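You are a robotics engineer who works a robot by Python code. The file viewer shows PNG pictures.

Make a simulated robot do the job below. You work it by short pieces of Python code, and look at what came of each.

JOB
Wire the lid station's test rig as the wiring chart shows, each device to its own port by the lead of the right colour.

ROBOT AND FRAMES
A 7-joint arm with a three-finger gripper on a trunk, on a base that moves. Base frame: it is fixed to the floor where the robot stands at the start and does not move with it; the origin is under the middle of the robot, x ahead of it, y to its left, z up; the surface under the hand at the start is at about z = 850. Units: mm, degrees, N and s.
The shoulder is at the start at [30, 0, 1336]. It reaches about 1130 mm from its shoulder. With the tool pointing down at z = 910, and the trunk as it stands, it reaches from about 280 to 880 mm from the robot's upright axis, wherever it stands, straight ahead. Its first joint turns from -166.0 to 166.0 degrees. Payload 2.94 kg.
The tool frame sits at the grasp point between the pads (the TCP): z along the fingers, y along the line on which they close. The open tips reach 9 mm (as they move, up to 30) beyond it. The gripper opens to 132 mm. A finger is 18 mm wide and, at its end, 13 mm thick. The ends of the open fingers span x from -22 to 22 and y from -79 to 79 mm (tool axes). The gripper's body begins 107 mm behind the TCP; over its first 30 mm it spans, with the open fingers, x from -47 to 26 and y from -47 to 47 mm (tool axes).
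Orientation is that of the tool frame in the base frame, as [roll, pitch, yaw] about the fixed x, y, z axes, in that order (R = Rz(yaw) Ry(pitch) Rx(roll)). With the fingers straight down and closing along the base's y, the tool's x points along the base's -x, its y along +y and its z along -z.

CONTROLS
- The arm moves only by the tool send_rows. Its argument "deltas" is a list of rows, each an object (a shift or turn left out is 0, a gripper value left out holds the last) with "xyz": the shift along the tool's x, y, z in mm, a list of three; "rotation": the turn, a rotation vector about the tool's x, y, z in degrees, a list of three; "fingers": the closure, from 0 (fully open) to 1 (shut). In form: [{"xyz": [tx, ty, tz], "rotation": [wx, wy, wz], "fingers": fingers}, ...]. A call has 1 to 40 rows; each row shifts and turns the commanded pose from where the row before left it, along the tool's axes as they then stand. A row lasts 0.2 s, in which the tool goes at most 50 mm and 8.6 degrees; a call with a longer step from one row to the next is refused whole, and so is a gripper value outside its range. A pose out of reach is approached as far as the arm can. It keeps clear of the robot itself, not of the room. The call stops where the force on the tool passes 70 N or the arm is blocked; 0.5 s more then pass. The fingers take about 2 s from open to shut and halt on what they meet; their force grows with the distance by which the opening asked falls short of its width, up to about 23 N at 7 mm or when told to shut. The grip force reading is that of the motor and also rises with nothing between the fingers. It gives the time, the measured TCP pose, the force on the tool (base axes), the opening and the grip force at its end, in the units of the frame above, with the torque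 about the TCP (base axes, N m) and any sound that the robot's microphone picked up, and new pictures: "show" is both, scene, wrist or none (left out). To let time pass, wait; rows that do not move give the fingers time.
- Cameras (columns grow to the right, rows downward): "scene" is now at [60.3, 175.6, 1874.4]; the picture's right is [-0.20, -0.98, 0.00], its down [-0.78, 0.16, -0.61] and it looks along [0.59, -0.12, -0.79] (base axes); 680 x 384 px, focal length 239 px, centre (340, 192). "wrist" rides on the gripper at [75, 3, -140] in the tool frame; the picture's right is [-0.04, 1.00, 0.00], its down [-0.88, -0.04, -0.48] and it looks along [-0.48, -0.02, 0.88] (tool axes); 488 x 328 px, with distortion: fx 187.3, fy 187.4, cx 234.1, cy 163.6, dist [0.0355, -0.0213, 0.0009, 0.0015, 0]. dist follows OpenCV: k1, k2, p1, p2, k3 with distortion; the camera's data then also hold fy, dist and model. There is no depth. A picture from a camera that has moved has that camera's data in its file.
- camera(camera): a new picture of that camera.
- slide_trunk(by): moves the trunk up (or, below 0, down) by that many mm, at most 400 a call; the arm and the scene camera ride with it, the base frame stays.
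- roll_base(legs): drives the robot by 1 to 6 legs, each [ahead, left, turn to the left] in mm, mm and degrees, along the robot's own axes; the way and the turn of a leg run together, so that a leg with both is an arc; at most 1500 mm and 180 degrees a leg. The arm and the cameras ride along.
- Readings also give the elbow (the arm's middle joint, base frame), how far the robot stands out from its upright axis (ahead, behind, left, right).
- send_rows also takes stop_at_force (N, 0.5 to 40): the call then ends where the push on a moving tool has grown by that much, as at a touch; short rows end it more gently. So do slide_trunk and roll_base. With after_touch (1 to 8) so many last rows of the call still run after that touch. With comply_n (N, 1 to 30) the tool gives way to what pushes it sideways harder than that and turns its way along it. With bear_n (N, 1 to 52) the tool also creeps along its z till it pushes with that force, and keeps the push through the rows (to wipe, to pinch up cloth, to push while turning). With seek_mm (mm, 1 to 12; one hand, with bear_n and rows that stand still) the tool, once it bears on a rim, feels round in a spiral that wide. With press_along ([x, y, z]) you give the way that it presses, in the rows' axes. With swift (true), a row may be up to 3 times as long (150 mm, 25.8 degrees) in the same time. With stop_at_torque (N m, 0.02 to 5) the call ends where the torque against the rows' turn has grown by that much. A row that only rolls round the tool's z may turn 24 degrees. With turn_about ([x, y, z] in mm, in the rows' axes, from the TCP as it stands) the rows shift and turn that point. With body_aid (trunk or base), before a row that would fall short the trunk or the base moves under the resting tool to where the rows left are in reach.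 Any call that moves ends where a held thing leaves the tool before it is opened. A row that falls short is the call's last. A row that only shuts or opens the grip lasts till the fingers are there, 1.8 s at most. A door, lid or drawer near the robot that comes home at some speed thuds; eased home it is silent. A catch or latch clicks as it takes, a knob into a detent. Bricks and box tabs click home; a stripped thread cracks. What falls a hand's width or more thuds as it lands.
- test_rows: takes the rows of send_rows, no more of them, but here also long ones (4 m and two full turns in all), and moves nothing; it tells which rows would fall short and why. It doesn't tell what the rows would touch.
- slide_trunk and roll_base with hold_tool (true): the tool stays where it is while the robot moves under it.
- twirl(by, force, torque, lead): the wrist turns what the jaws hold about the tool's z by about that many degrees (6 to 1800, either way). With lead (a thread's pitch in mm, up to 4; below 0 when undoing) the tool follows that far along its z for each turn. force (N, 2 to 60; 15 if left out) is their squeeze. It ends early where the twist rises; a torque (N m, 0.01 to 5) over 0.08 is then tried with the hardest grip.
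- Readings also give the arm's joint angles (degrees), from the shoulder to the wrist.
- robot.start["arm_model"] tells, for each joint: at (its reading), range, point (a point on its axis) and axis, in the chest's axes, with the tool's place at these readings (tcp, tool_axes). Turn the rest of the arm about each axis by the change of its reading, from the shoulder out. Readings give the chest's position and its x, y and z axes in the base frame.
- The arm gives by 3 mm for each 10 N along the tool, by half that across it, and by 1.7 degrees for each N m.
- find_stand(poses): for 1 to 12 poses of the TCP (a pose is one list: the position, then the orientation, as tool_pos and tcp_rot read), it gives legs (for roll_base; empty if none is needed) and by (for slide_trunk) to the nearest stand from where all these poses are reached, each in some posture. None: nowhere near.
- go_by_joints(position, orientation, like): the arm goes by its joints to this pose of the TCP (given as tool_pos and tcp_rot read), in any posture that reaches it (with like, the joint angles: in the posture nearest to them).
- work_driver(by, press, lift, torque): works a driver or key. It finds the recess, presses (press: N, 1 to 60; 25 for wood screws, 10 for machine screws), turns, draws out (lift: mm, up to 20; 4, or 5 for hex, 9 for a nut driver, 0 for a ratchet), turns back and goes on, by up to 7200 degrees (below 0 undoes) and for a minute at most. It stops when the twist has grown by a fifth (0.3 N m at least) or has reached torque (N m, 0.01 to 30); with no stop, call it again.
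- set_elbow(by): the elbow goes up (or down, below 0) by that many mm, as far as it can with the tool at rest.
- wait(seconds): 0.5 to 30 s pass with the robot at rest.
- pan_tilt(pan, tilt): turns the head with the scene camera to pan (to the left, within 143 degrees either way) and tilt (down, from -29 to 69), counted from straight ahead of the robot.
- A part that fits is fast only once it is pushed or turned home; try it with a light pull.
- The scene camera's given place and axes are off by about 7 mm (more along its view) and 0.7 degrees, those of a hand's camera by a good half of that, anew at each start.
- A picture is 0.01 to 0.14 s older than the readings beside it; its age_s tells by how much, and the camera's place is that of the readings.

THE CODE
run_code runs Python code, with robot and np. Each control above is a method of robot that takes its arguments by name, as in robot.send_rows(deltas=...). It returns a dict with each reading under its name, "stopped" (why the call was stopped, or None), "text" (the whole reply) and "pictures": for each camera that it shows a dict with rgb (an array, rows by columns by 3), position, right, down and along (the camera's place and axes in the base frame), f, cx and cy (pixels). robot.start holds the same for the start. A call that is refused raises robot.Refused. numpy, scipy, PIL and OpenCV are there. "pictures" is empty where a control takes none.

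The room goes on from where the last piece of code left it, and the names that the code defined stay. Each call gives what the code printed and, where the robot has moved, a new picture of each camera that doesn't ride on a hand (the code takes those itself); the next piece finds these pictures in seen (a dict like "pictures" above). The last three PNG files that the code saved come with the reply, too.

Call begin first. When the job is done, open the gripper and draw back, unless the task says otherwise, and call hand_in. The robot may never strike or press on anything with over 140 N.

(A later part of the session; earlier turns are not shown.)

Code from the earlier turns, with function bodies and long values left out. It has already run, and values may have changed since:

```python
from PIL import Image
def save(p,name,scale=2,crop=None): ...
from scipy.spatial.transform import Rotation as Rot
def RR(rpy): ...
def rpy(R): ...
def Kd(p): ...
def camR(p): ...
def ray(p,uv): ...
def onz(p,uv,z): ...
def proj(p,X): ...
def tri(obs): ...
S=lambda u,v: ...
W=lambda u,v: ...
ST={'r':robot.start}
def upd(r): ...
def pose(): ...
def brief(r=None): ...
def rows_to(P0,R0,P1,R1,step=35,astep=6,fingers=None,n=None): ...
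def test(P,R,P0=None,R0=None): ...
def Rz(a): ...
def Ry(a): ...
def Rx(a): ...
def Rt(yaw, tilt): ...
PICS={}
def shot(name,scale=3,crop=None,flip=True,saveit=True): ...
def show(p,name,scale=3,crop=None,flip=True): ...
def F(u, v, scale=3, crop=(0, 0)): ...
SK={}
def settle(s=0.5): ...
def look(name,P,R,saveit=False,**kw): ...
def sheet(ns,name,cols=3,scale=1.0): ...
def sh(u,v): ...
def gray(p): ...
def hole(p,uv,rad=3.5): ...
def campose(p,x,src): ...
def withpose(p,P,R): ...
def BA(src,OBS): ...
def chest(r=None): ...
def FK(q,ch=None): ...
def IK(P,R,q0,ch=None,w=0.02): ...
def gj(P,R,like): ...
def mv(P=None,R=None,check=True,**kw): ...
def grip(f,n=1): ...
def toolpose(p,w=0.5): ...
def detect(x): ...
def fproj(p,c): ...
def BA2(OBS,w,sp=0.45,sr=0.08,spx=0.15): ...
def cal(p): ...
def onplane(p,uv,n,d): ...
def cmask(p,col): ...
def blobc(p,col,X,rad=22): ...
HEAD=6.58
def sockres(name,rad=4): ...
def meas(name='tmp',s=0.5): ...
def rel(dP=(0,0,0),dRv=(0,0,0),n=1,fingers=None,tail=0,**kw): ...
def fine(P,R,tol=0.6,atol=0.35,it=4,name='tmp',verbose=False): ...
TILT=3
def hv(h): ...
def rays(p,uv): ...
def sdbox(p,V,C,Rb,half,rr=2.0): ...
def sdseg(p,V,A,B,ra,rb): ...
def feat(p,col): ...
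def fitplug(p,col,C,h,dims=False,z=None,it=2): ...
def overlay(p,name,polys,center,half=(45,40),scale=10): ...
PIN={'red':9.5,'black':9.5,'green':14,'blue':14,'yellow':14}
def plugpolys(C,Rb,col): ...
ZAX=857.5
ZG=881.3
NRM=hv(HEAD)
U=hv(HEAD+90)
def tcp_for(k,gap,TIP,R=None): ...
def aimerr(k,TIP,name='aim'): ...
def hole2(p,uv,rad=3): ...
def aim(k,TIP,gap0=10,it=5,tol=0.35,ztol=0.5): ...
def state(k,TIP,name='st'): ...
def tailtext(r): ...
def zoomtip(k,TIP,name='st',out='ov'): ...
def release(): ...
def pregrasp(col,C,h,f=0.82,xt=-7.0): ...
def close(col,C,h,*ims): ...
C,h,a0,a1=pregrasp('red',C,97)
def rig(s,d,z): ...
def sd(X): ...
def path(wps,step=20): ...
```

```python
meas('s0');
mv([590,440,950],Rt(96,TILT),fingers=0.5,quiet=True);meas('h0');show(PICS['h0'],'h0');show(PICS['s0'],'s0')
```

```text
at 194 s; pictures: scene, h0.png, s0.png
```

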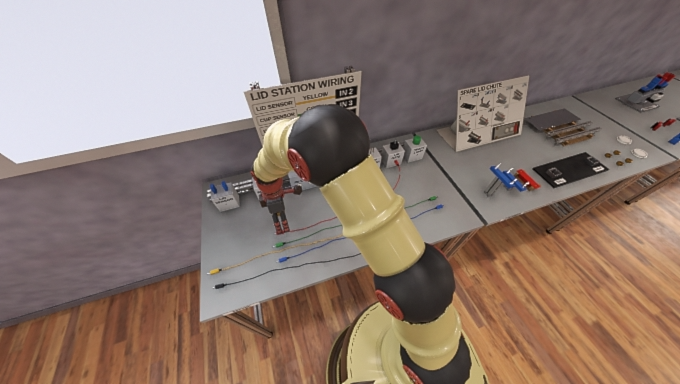

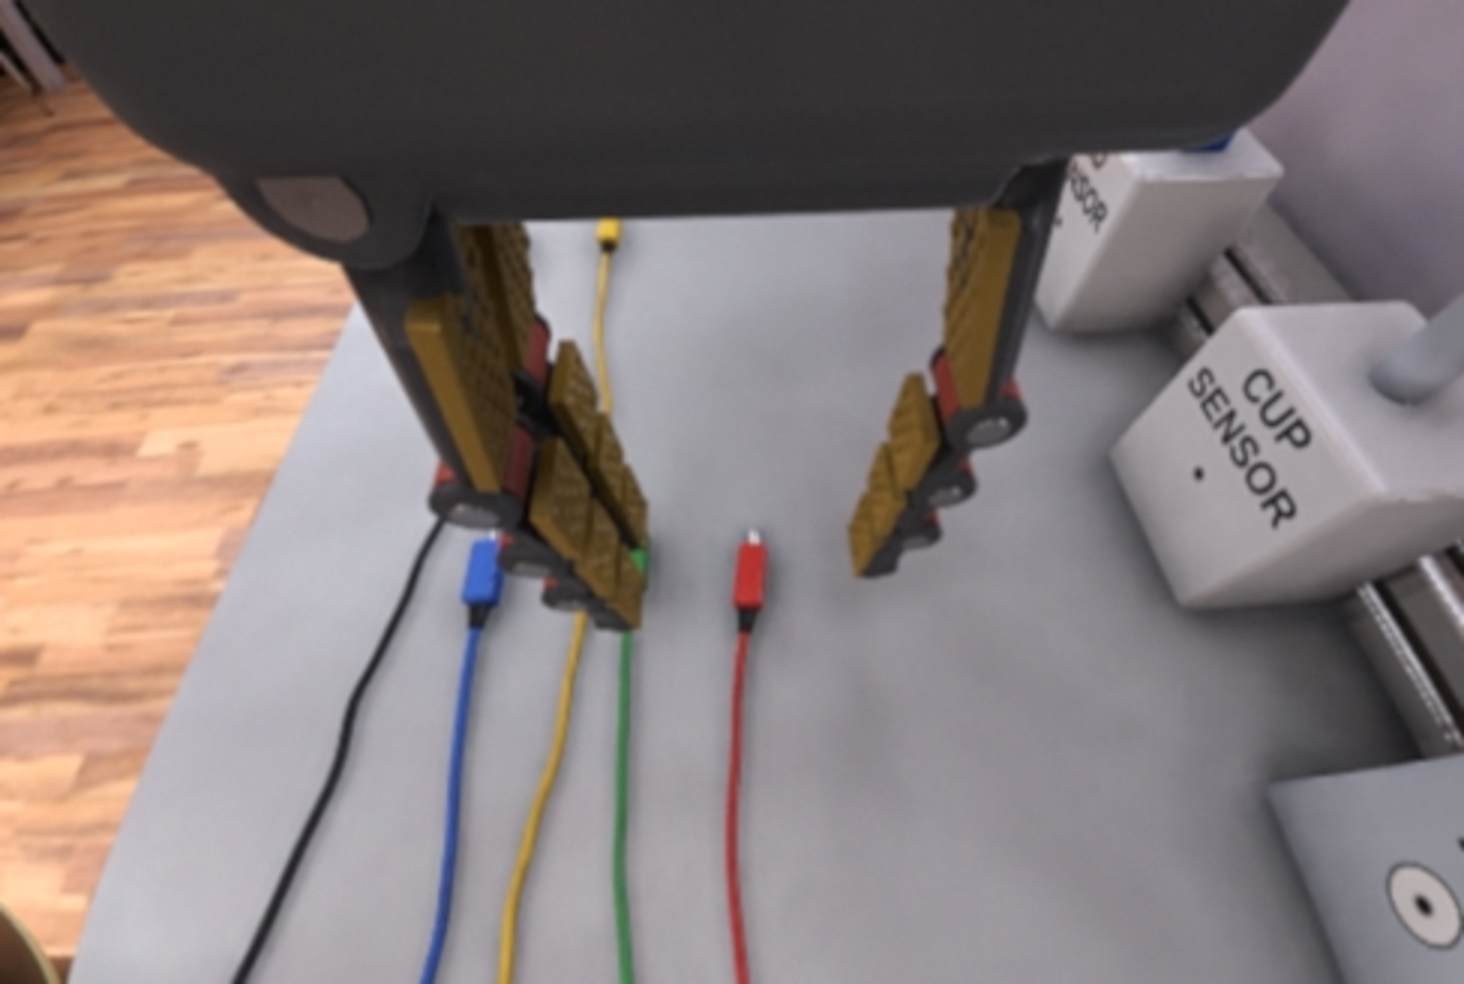

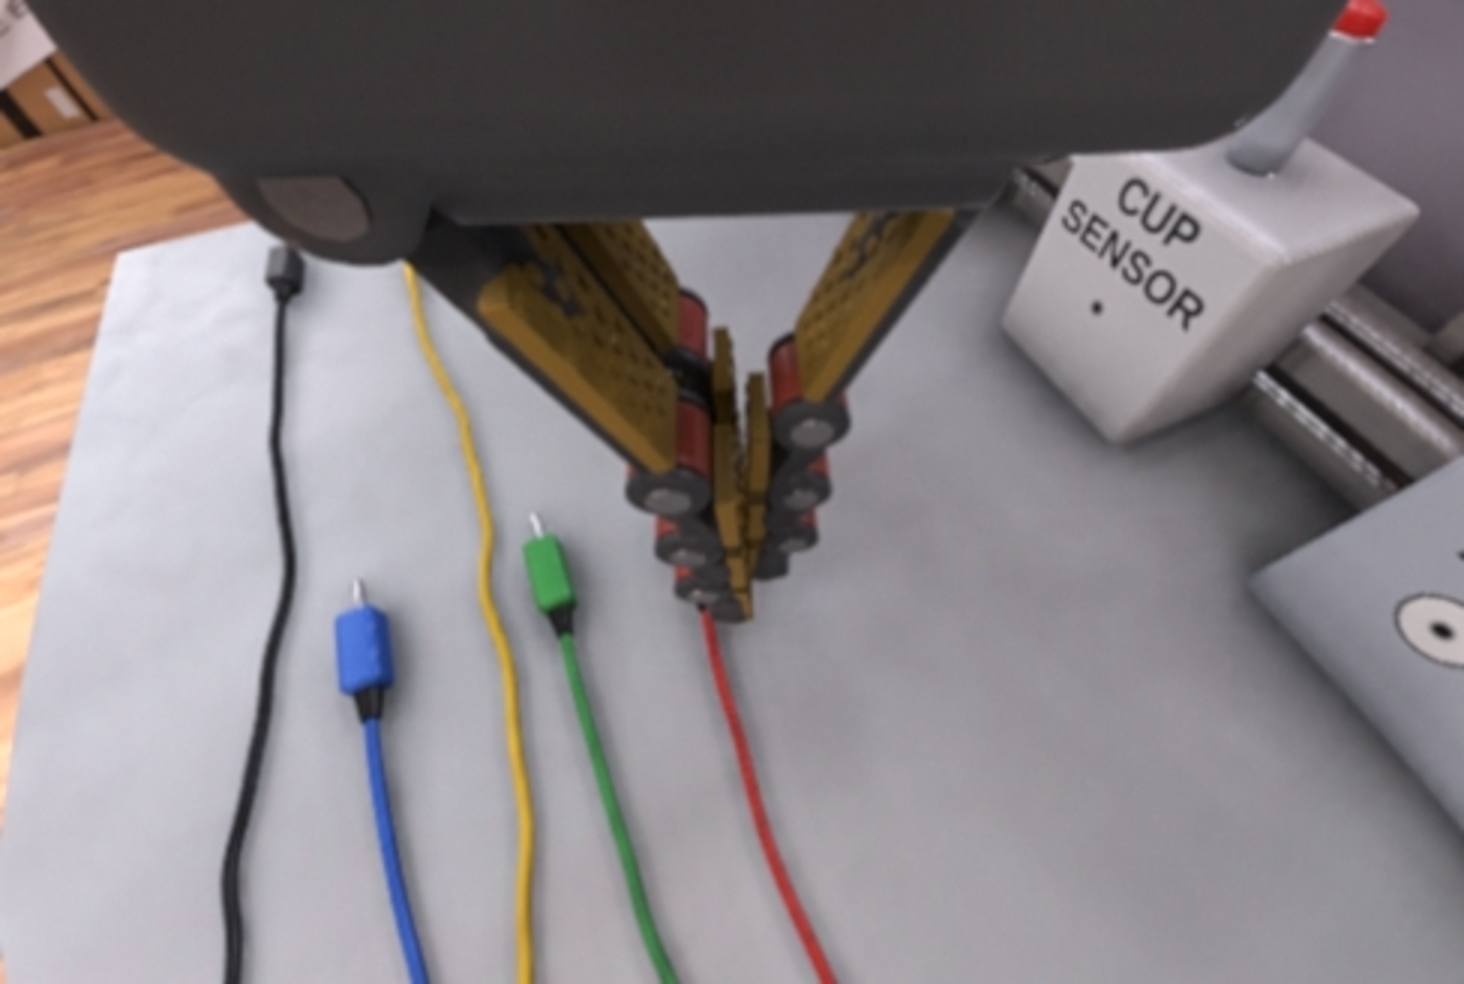

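```python
TILT=2;Ri=Rt(HEAD,TILT);ZG=881.0
def close(col,C,h,*ims):
    grip(0.868);settle(0.5)
    r=rel([0,0,-7],n=14,stop_at_force=2.5);assert r['stopped'],r['text']
    P,R=meas('g1');p=cal('g1');print(' touch z',P[2],ST['r']['mean force'],ST['r']['grip_width'])
    assert P[2]<880.2
    a1,_=overlay(p,None,[],C,half=(24,40))
    r=grip(1.0);tailtext(r);meas('g2');p=cal('g2');brief();print(ST['r']['mean force'])
    C2,h2,e=fitplug(p,col,C,h);t=p['TR'].T@(C2-p['TP']);print(' held',t,h2-h,e)
    a=hv(h);ax=p['TR'].T@a
    tip=t+ax*(14.7+PIN[col]+1.2);tip[1]=-0.1
    a2,_=overlay(p,None,plugpolys(C2,Rz(h),col)+[[p['TP']+p['TR']@tip]],C2,half=(24,40))
    rel([0,0,14],n=4);meas('g3',1.0);p3=cal('g3');brief()
    a3,_=overlay(p3,None,[[p3['TP']+p3['TR']@tip]],p3['TP']+p3['TR']@t,half=(24,40))
    Image.fromarray(np.hstack([ims[0],a2,a3])).save('ov.png');print(' TIP',tip)
    return tip
C=onz(cal('h0'),F(750,575),ZAX+3);print(C)
C,h,a0,a1=pregrasp('red',C,90)
TIP=close('red',C,h,a1)
```

```text
[586.87 462.1  860.5 ]
hover fit [587.26 461.53 857.5 ] 88.38873300323564 0.058514841521606575
 in tool [-8.7   2.01 24.78] heading 87.9 z 882.0 er [0.43 0.27 0.02] F [0.34, -0.7, 0.36]
 in tool [-7.14 -0.37 24.33] heading 88.6 z 881.6 er [-0.07 -0.3   0.08] F [0.01, -0.3, 0.08]
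 touch z 878.3879231888635 [0.37, -0.05, 0.55] 16.8
  > [] []
t 208.6 pos [585.2, 454.1, 878.0] rot [-180.0, 1.9, -91.7] F [-0.3, -0.2, 0.8] T [0.01, -0.01, -0.02] w 13.0 ff 22.8 stop None J [-32.0, 34.1, 16.1, 95.9, 2.7, 32.5, -58.6]
[0.01, 0.06, 0.91]
 held [-5.95  0.34 21.4 ] 0.9336496034313626 0.16139934506126152
t 211.0 pos [586.6, 451.4, 892.3] rot [-180.0, 1.9, -91.7] F [-0.1, 0.1, 0.1] T [0.0, 0.03, -0.01] w 13.0 ff 23.3 stop None J [-31.9, 33.0, 15.6, 96.2, 2.6, 33.7, -58.6]
 TIP [-31.34  -0.1   22.23]
at 211 s; pictures: scene, ov.png
```

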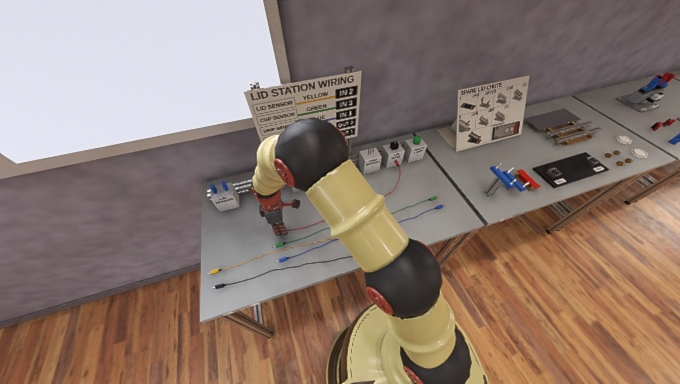

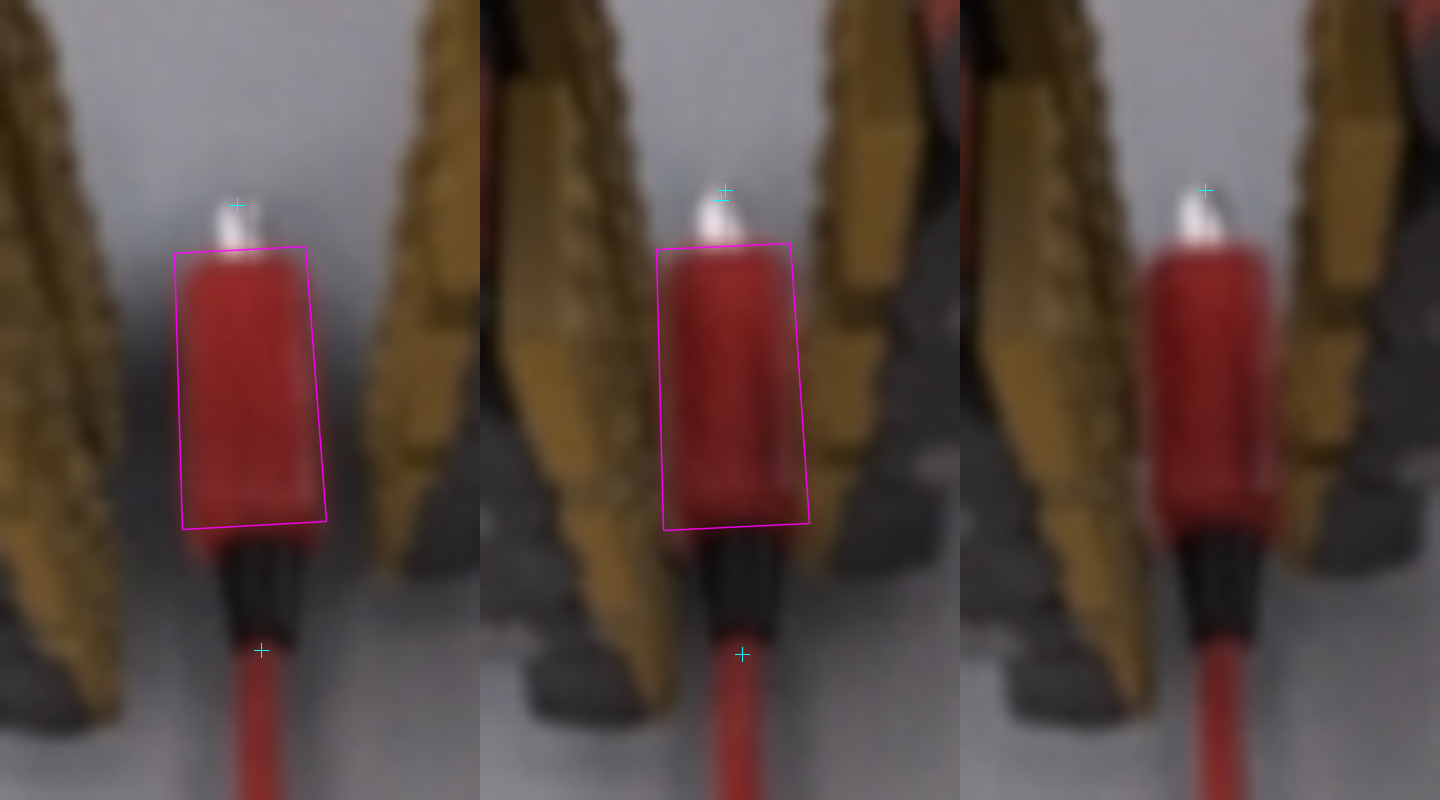

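```python
TIP[2]+=0.3
print(sd(pose()[0]))
path([(190,140,900,50),(130,100,905,5)],step=12)
meas('a1')
path([(0,95,905,-10),(-104,90,910,0),(-104,70,916,HEAD)],step=15)
meas('a0');show(PICS['a0'],'a0');show(PICS['a1'],'a1',2)
```

```text
(221, 187)
  > [] []
t 214.4 pos [683.8, 371.8, 906.1] rot [180.0, 2.0, -175.0] F [-0.8, 0.3, 0.2] T [0.02, -0.02, -0.02] w 13.0 ff 22.9 stop None J [-22.2, 36.7, 13.9, 88.5, -0.9, 38.6, 17.9]
  > [] []
t 219.0 pos [738.4, 144.1, 913.9] rot [179.9, 2.0, -173.4] F [-0.4, -0.8, 0.1] T [0.03, -0.01, 0.0] w 13.0 ff 23.1 stop None J [-1.1, 36.4, 14.4, 86.6, 0.5, 40.2, -5.8]
at 220 s; pictures: scene, a0.png, a1.png
```

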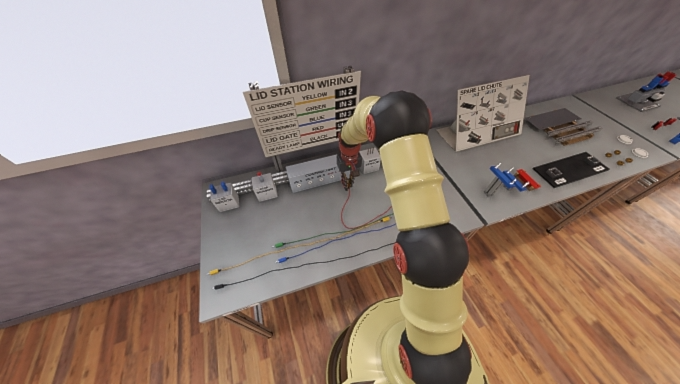

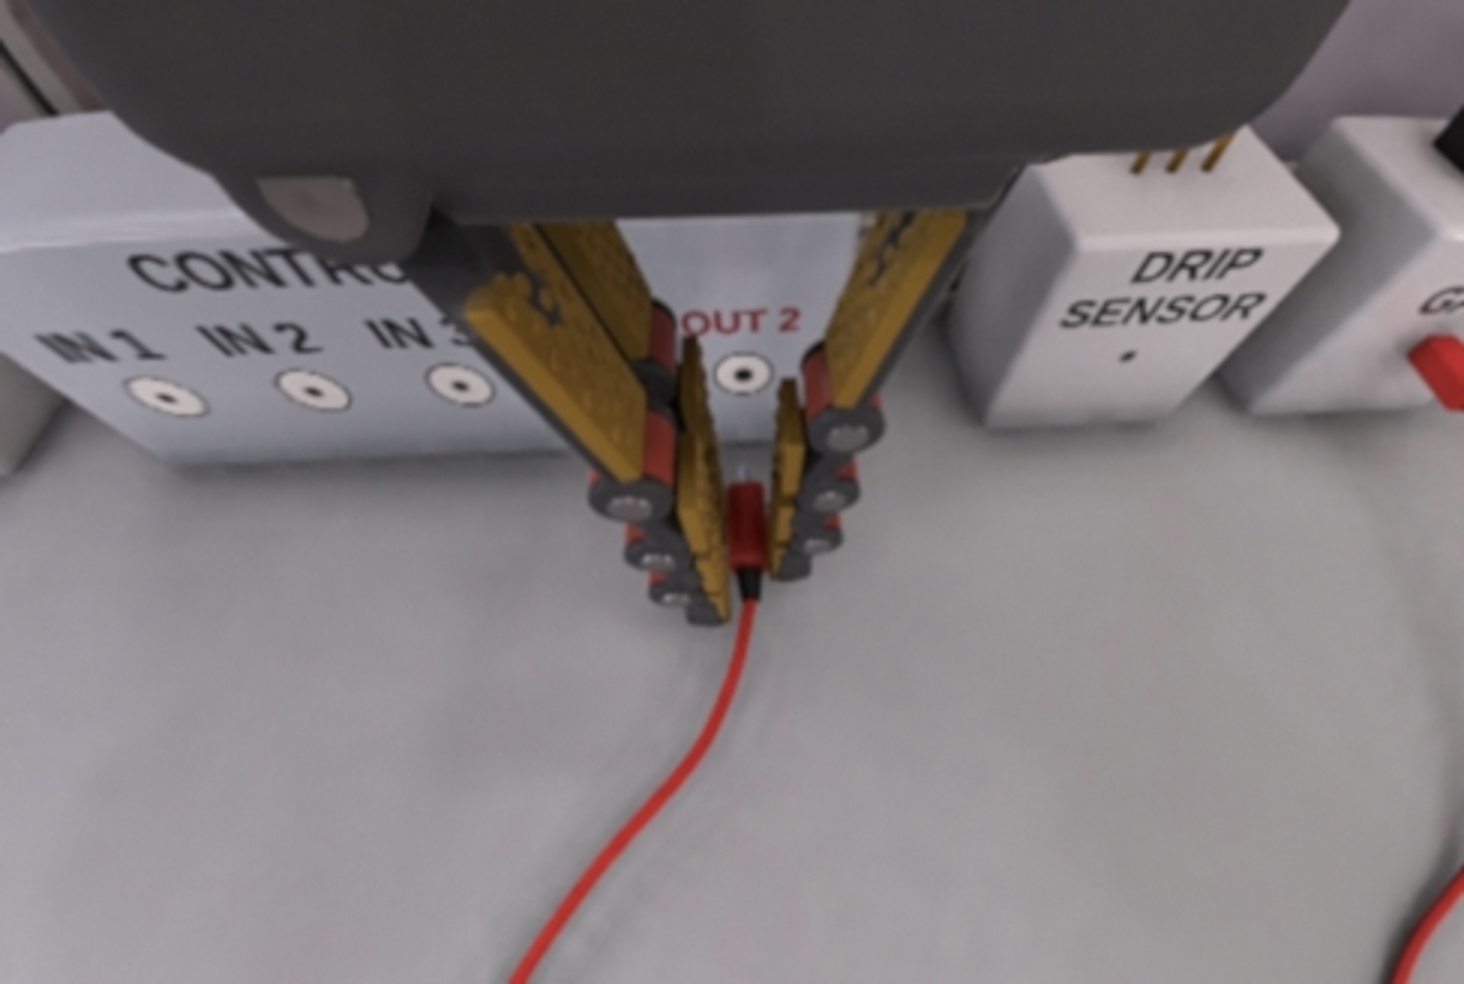

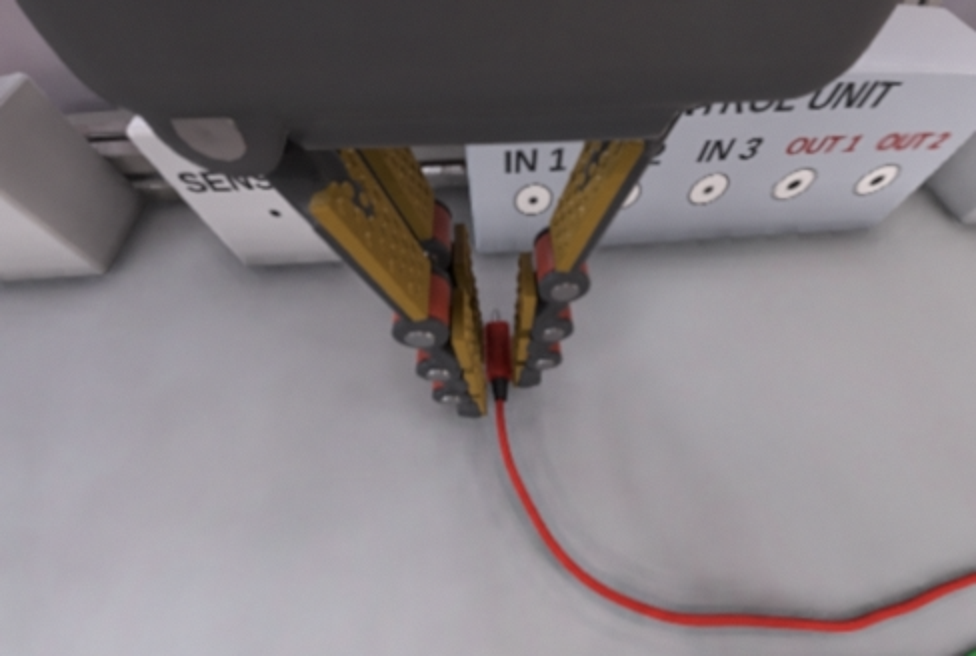

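```python
def enter(k,TIP):
    gap,lat,z=aim(k,TIP);a=zoomtip(k,TIP,'aim',None)
    rel(0.6*lat*U+(gap-5)*NRM+[0,0,0.5*z])
    r=rel(12*NRM,n=16,stop_at_force=5);tailtext(r);d,f=state(k,TIP);b=zoomtip(k,TIP,'st',None)
    Image.fromarray(np.hstack([a,b])).save('ov.png');return d,f
enter('OUT2',TIP)
```

```text
gap 39.1 lat -0.90 (by pose -1.75) dz 2.39 (by sight 2.26) [-0.07 -0.01  0.09]
  gap 9.2 lat -1.27 (by pose -1.59) dz -1.52 (by sight -0.36) [-0.09 -0.01  0.11]
  gap 9.0 lat -0.12 (by pose -0.44) dz -0.00 (by sight -0.15) [-0.08 -0.02  0.12]
  > [] ["stopped in row 9: the force on the tool changed by as much as was asked; the commanded pose now lies on the row's line, as far along as the tool got"]
  depth -0.6 lat -0.1 dz 0.7 | F along -0.6 lat 2.7 up 1.2 T [0.07, -0.02, 0.1] w 13.0
at 226 s; pictures: scene, ov.png
```

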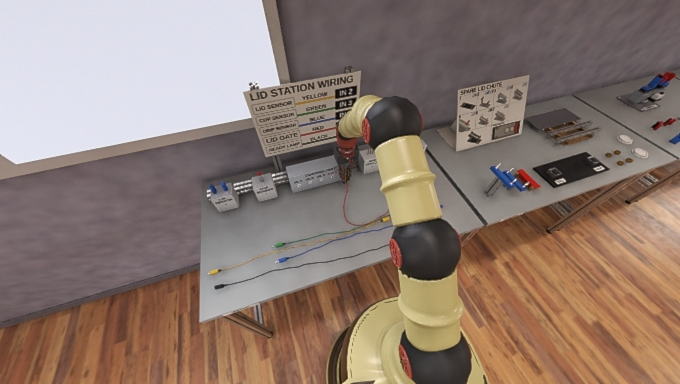

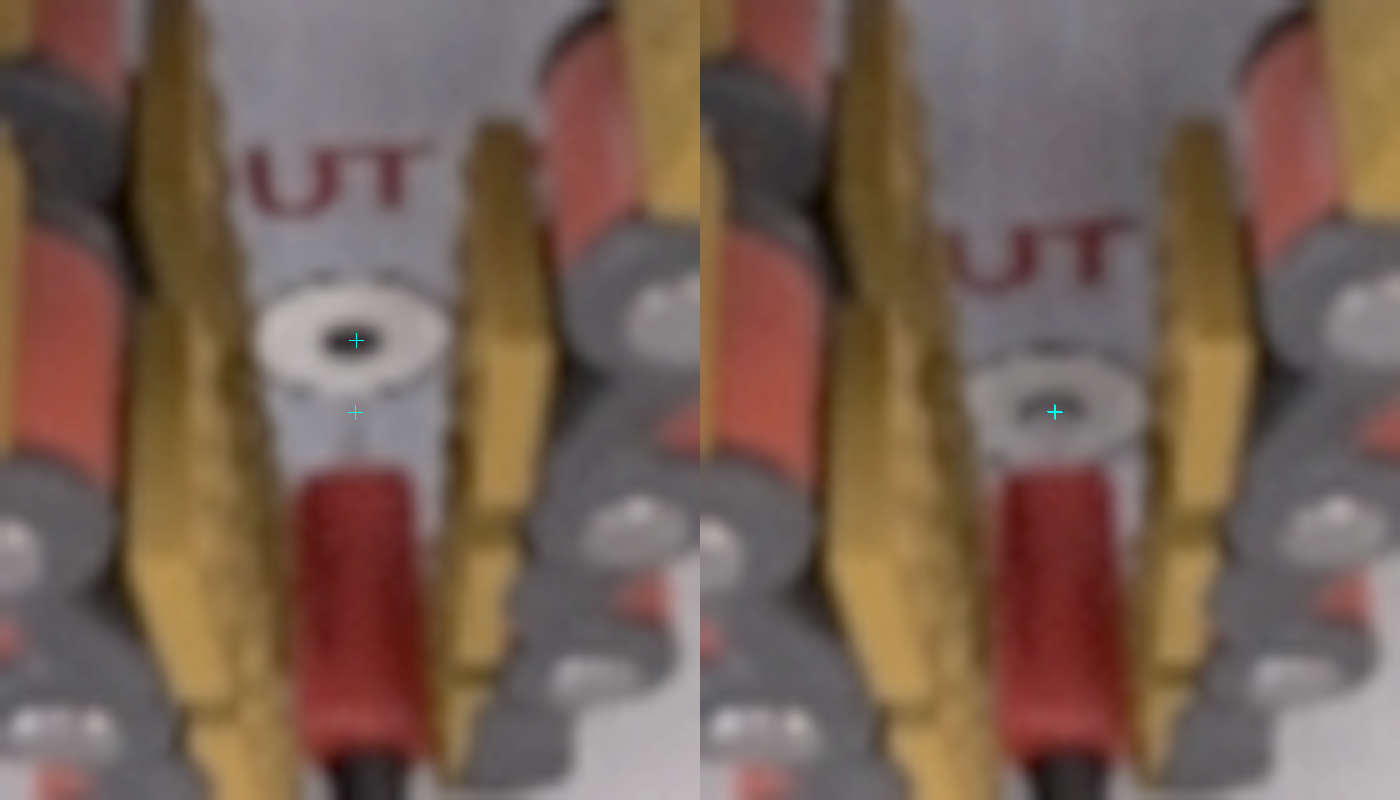

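```python
def ease(f,k=0.22,mx=1.0):
    d=np.clip(k*(f@U),-mx,mx)*U+np.array([0,0,np.clip(1.2*k*f[2],-mx,mx)])
    if np.linalg.norm(d)>0.15: rel(d)
ease(np.array(ST['r']['mean force']))
r=rel(10*NRM,n=20,stop_at_force=7);tailtext(r);d,f=state('OUT2',TIP);zoomtip('OUT2',TIP);
```

```text
> [] ["stopped in row 14: the force on the tool changed by as much as was asked; the commanded pose now lies on the row's line, as far along as the tool got"]
  depth 2.9 lat -0.5 dz 1.0 | F along -1.0 lat 2.7 up 2.2 T [0.06, -0.08, 0.09] w 13.0
at 230 s; pictures: scene, ov.png
```

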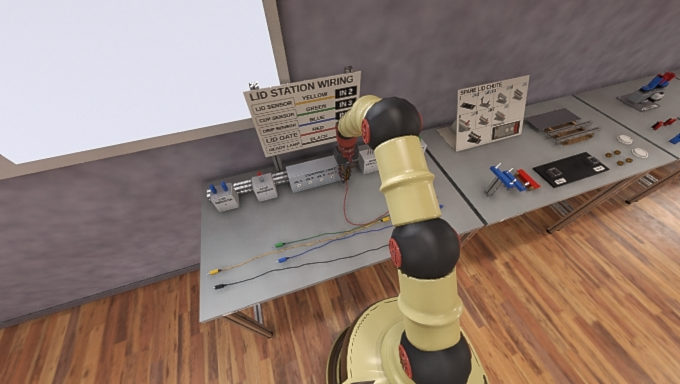

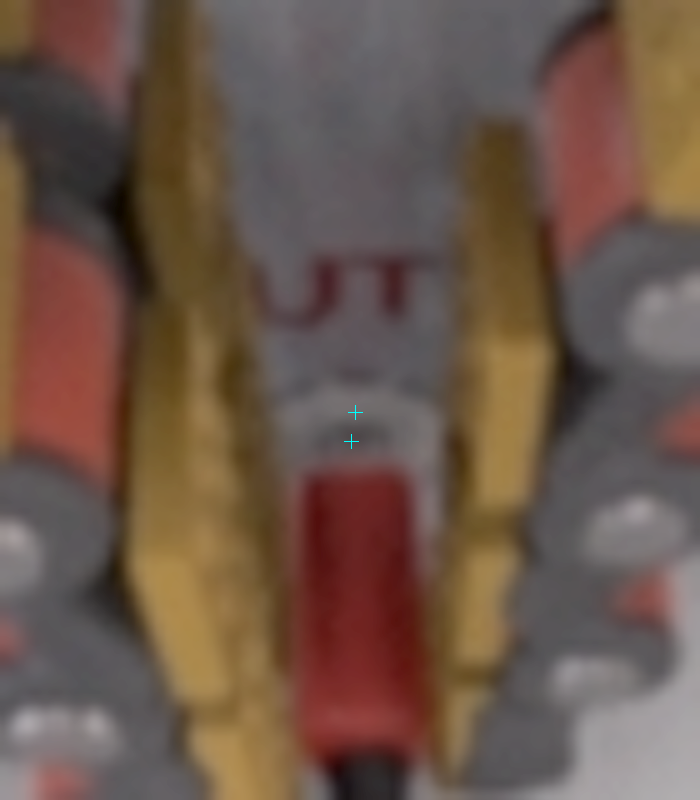

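```python
ease(f);d,f=state('OUT2',TIP);ease(f)
r=rel(14*NRM,n=28,stop_at_force=15);tailtext(r);brief();d,f=state('OUT2',TIP);zoomtip('OUT2',TIP);
```

```text
depth 2.4 lat -0.8 dz 0.5 | F along -0.4 lat 1.5 up 2.3 T [0.07, -0.07, 0.07] w 13.0
  > ['heard: snap'] ['heard: snap', "stopped in row 24: the force on the tool changed by as much as was asked; the commanded pose now lies on the row's line, as far along as the tool got"]
t 236.7 pos [786.4, 148.1, 918.7] rot [180.0, 1.3, -173.4] F [-3.8, 0.2, 0.4] T [0.0, 0.04, 0.02] w 13.0 ff 22.9 stop stopped in row 24: the force on the tool changed by as much as was asked; the commanded pose now lies on the row's line, as far along as the tool got J [-1.4, 42.9, 11.5, 77.3, 0.3, 46.7, -5.4]
  depth 8.6 lat 0.3 dz 1.7 | F along -4.0 lat 0.8 up 0.0 T [0.02, 0.12, 0.01] w 13.0
at 237 s; pictures: scene, ov.png
```

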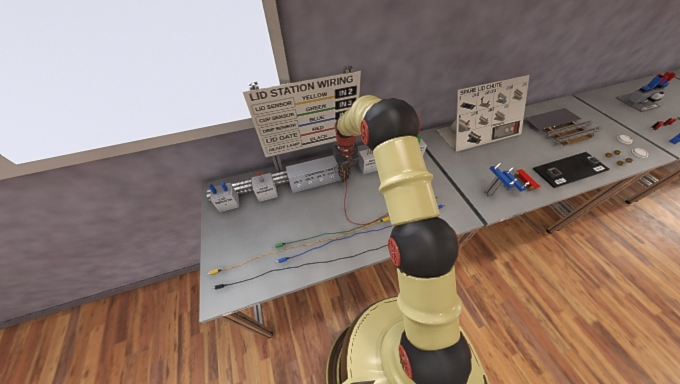

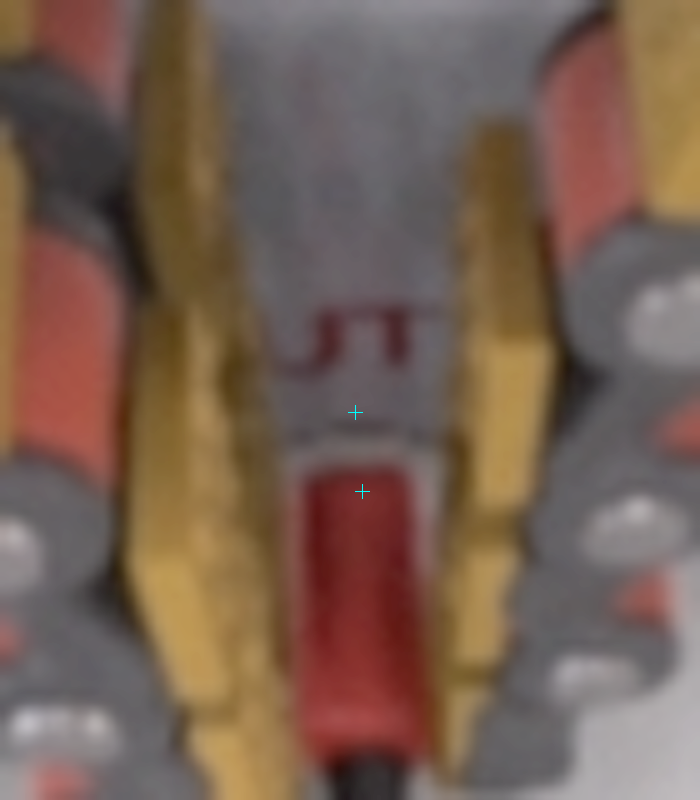

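```python
def pulltest(k,TIP):
    d0,f=state(k,TIP);back=0
    for i in range(7):
        st=0.8 if f@NRM<0.5 else 0.5
        r=rel(-st*NRM);back+=st
        if 'heard' in r['text']: tailtext(r)
        d,f=state(k,TIP)
        if f@NRM>2.5: break
    ok=f@NRM>2.5 and d>d0-1.6
    rel((f@NRM+1)/3.0*NRM);state(k,TIP);print(' pull ok',ok);return ok
if pulltest('OUT2',TIP):
    release()
    mv(rig(-104,90,990),Rt(HEAD,TILT),fingers=0.2,quiet=True)
    mv(rig(-230,200,1010),Rt(HEAD,TILT),fingers=0.0,quiet=True);meas('v0');show(PICS['v0'],'v0')
```

```text
depth 8.6 lat 0.2 dz 1.3 | F along -3.5 lat 0.8 up -0.4 T [-0.02, 0.11, 0.03] w 13.0
  depth 8.5 lat 0.1 dz 1.3 | F along -1.2 lat -0.4 up -1.2 T [0.0, 0.12, 0.0] w 13.0
  depth 9.4 lat 0.3 dz 1.6 | F along 2.8 lat 0.8 up -1.4 T [0.04, 0.02, 0.02] w 13.0
  depth 9.0 lat 0.5 dz 1.7 | F along -1.6 lat 0.8 up -0.5 T [0.05, 0.05, 0.06] w 13.0
 pull ok True
  > [] []
  > [] []
at 249 s; pictures: scene, v0.png
```

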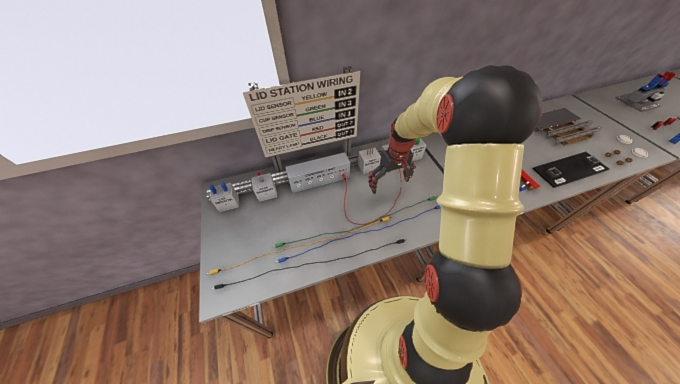

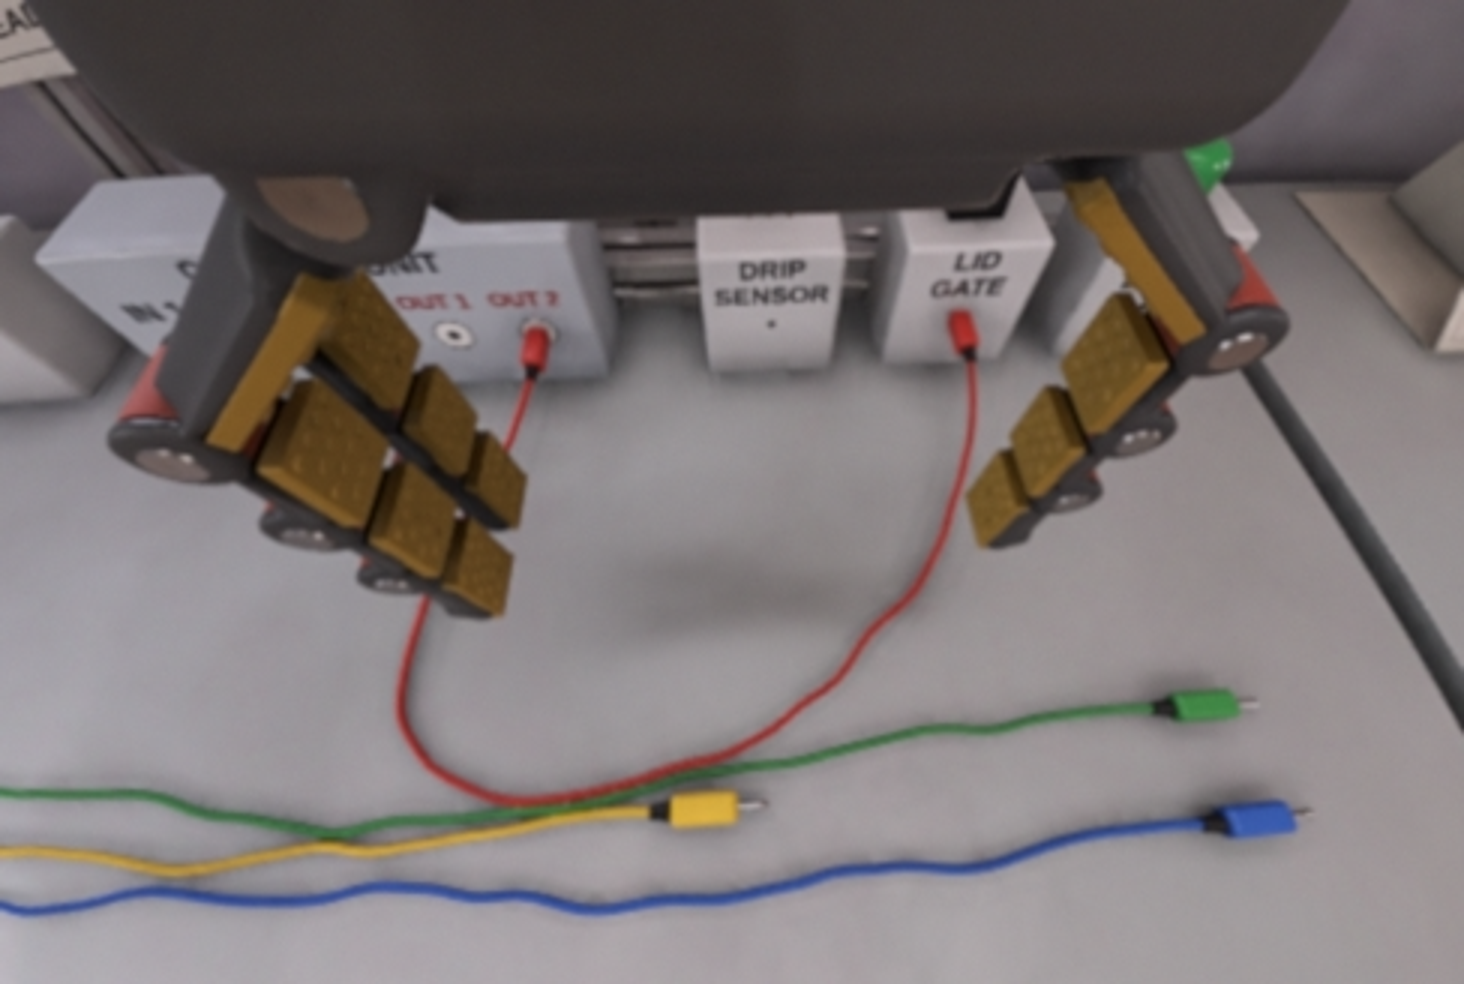

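```python
C=onz(cal('v0'),F(1205,705),ZAX+2);print(C,sd(C))
mv([620,-150,970],Rt(-60,TILT),fingers=0.62,quiet=True)
C,h,a0,a1=pregrasp('green',C,-83,xt=-7.3)
TIP=close('green',C,h,a1)
```

```text
[ 615.15 -216.95  859.5 ] (-446, 235)
hover fit [ 615.02 -216.21  857.5 ] -83.60222761480065 0.0534442269796802
 in tool [-8.69  0.54 24.58] heading -82.3 z 881.8 er [ 0.12 -0.25  0.15] F [-0.13, -0.19, -0.04]
 in tool [-7.97  0.48 24.2 ] heading -82.1 z 881.5 er [-0.49 -0.14 -0.44] F [-0.11, 0.34, 0.07]
 touch z 879.454992270923 [-0.87, -0.17, 0.51] 17.9
  > [] []
t 267.5 pos [614.6, -206.9, 879.8] rot [180.0, 2.0, 96.8] F [0.6, -0.6, 0.2] T [0.0, 0.0, -0.01] w 13.1 ff 23.1 stop None J [31.5, 35.0, 19.8, 87.6, -2.5, 36.1, 53.7]
[0.14, 0.22, -0.06]
 held [-8.79 -0.03 22.33] -0.34047939841940433 0.0924978410103602
t 269.7 pos [615.3, -208.6, 893.6] rot [180.0, 2.0, 96.8] F [0.2, -1.0, 0.5] T [-0.02, 0.02, 0.04] w 13.1 ff 22.6 stop None J [31.6, 33.8, 19.4, 87.9, -2.5, 37.3, 53.6]
 TIP [-38.68  -0.1   23.36]
at 270 s; pictures: scene, ov.png
```

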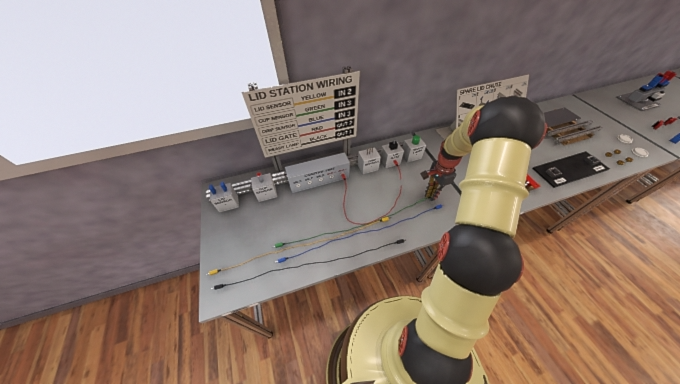

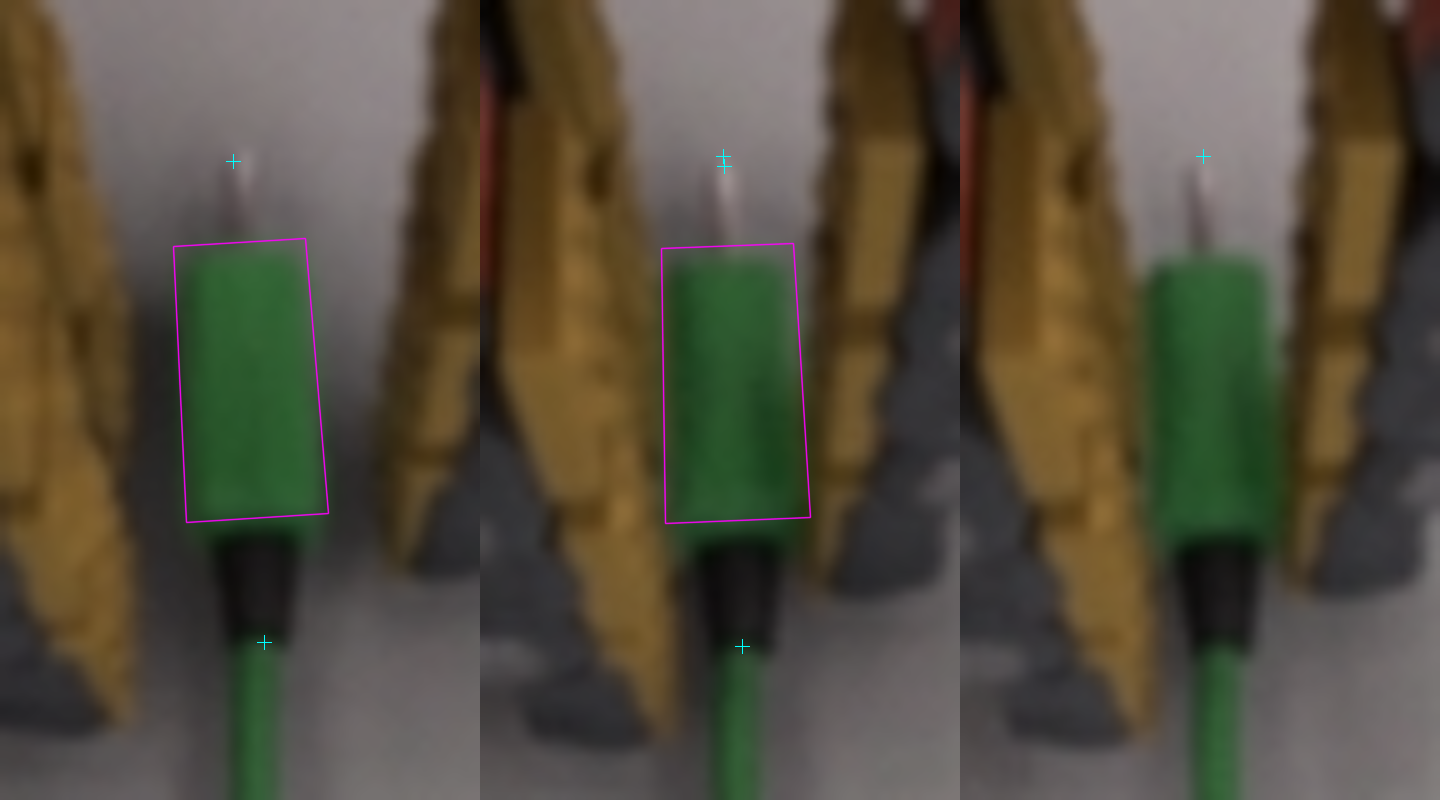

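```python
def fixtip(x,y=0.0): return np.array([x,y,22.2+abs(x)*np.sin(np.radians(TILT))])
TIP=fixtip(-37.8)
path([(-425,215,925,-70),(-370,170,945,-30),(-250,140,950,0),(-100,135,950,15),(0,110,935,HEAD),(0,75,918,HEAD)],step=15)
meas('a0');show(PICS['a0'],'a0')
```

```text
> [] []
t 278.9 pos [725.5, 245.2, 920.7] rot [179.6, 2.2, -173.6] F [-0.6, -0.3, -0.5] T [0.0, 0.0, 0.0] w 13.1 ff 22.7 stop None J [-10.1, 33.1, 19.4, 84.3, 0.3, 40.7, 3.4]
at 279 s; pictures: scene, a0.png
```

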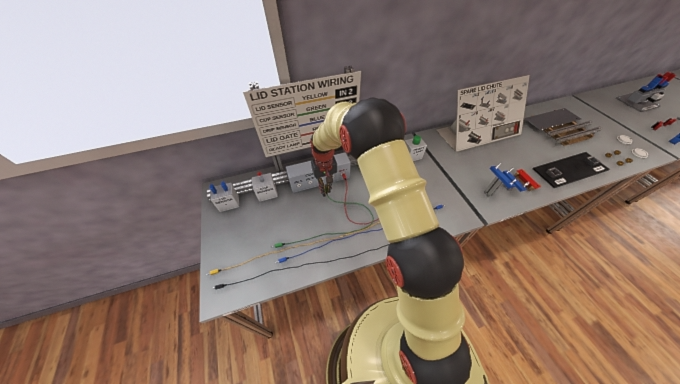

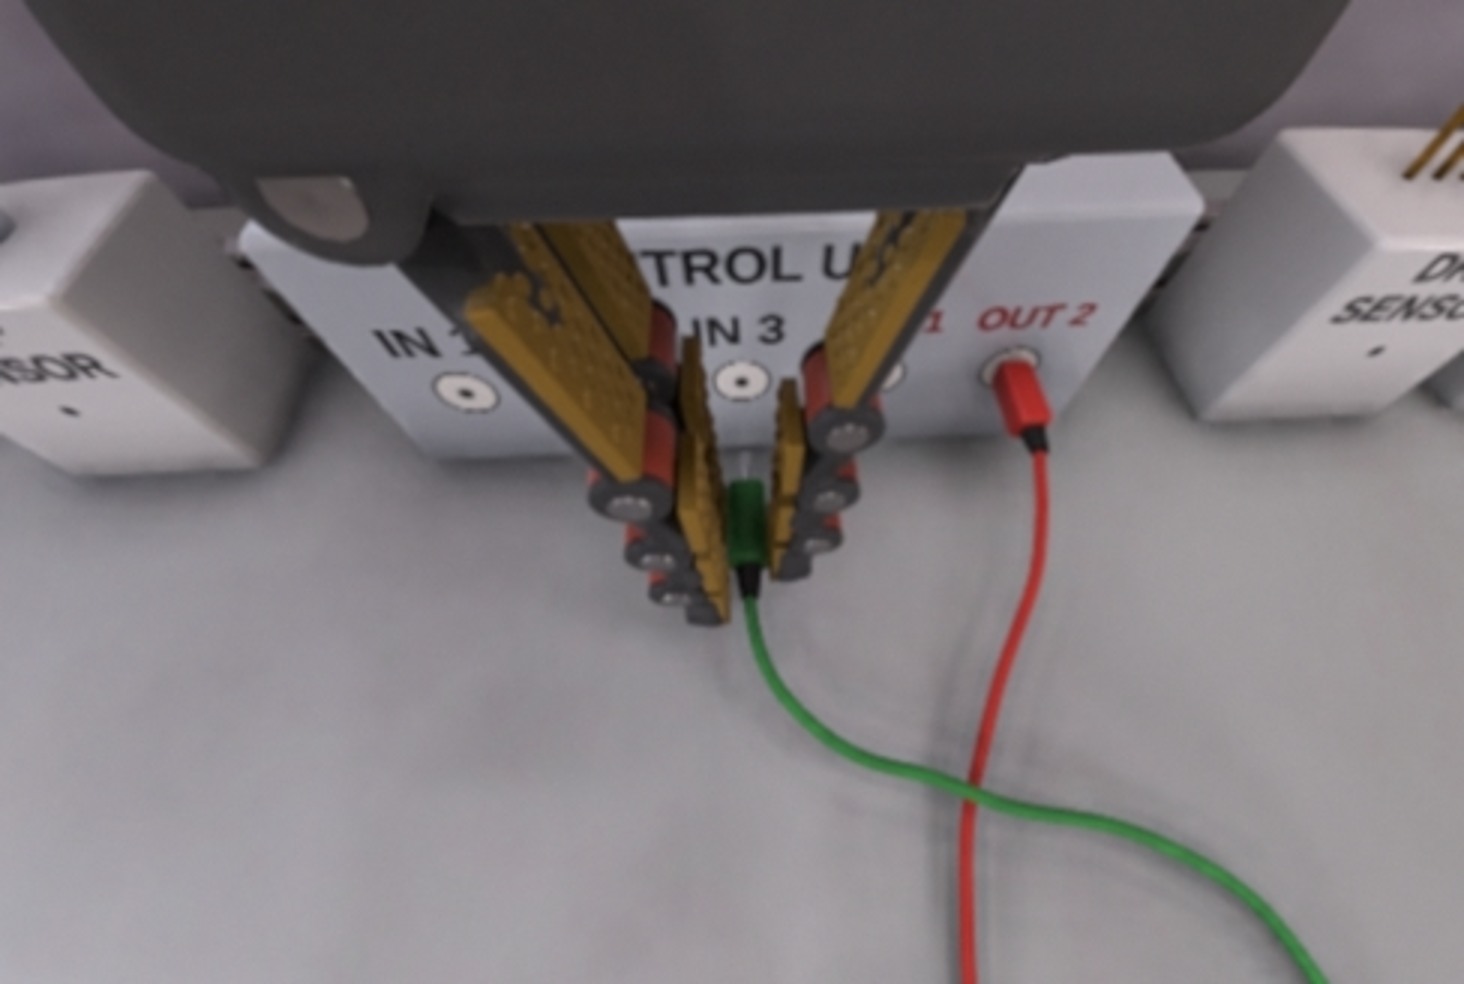

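```python
d,f=enter('IN3',TIP)
```

```text
gap 34.3 lat -0.15 (by pose -0.21) dz -3.11 (by sight -2.57) [-0.32  0.14  0.17]
  gap 11.8 lat 0.07 (by pose -0.29) dz 0.21 (by sight -0.58) [-0.34  0.16  0.18]
  > [] ["stopped in row 16: the force on the tool changed by as much as was asked; the commanded pose now lies on the row's line, as far along as the tool got"]
  depth 6.4 lat -0.2 dz 0.3 | F along 3.1 lat 0.3 up 1.2 T [-0.02, -0.11, 0.03] w 13.1
at 287 s; pictures: scene, ov.png
```

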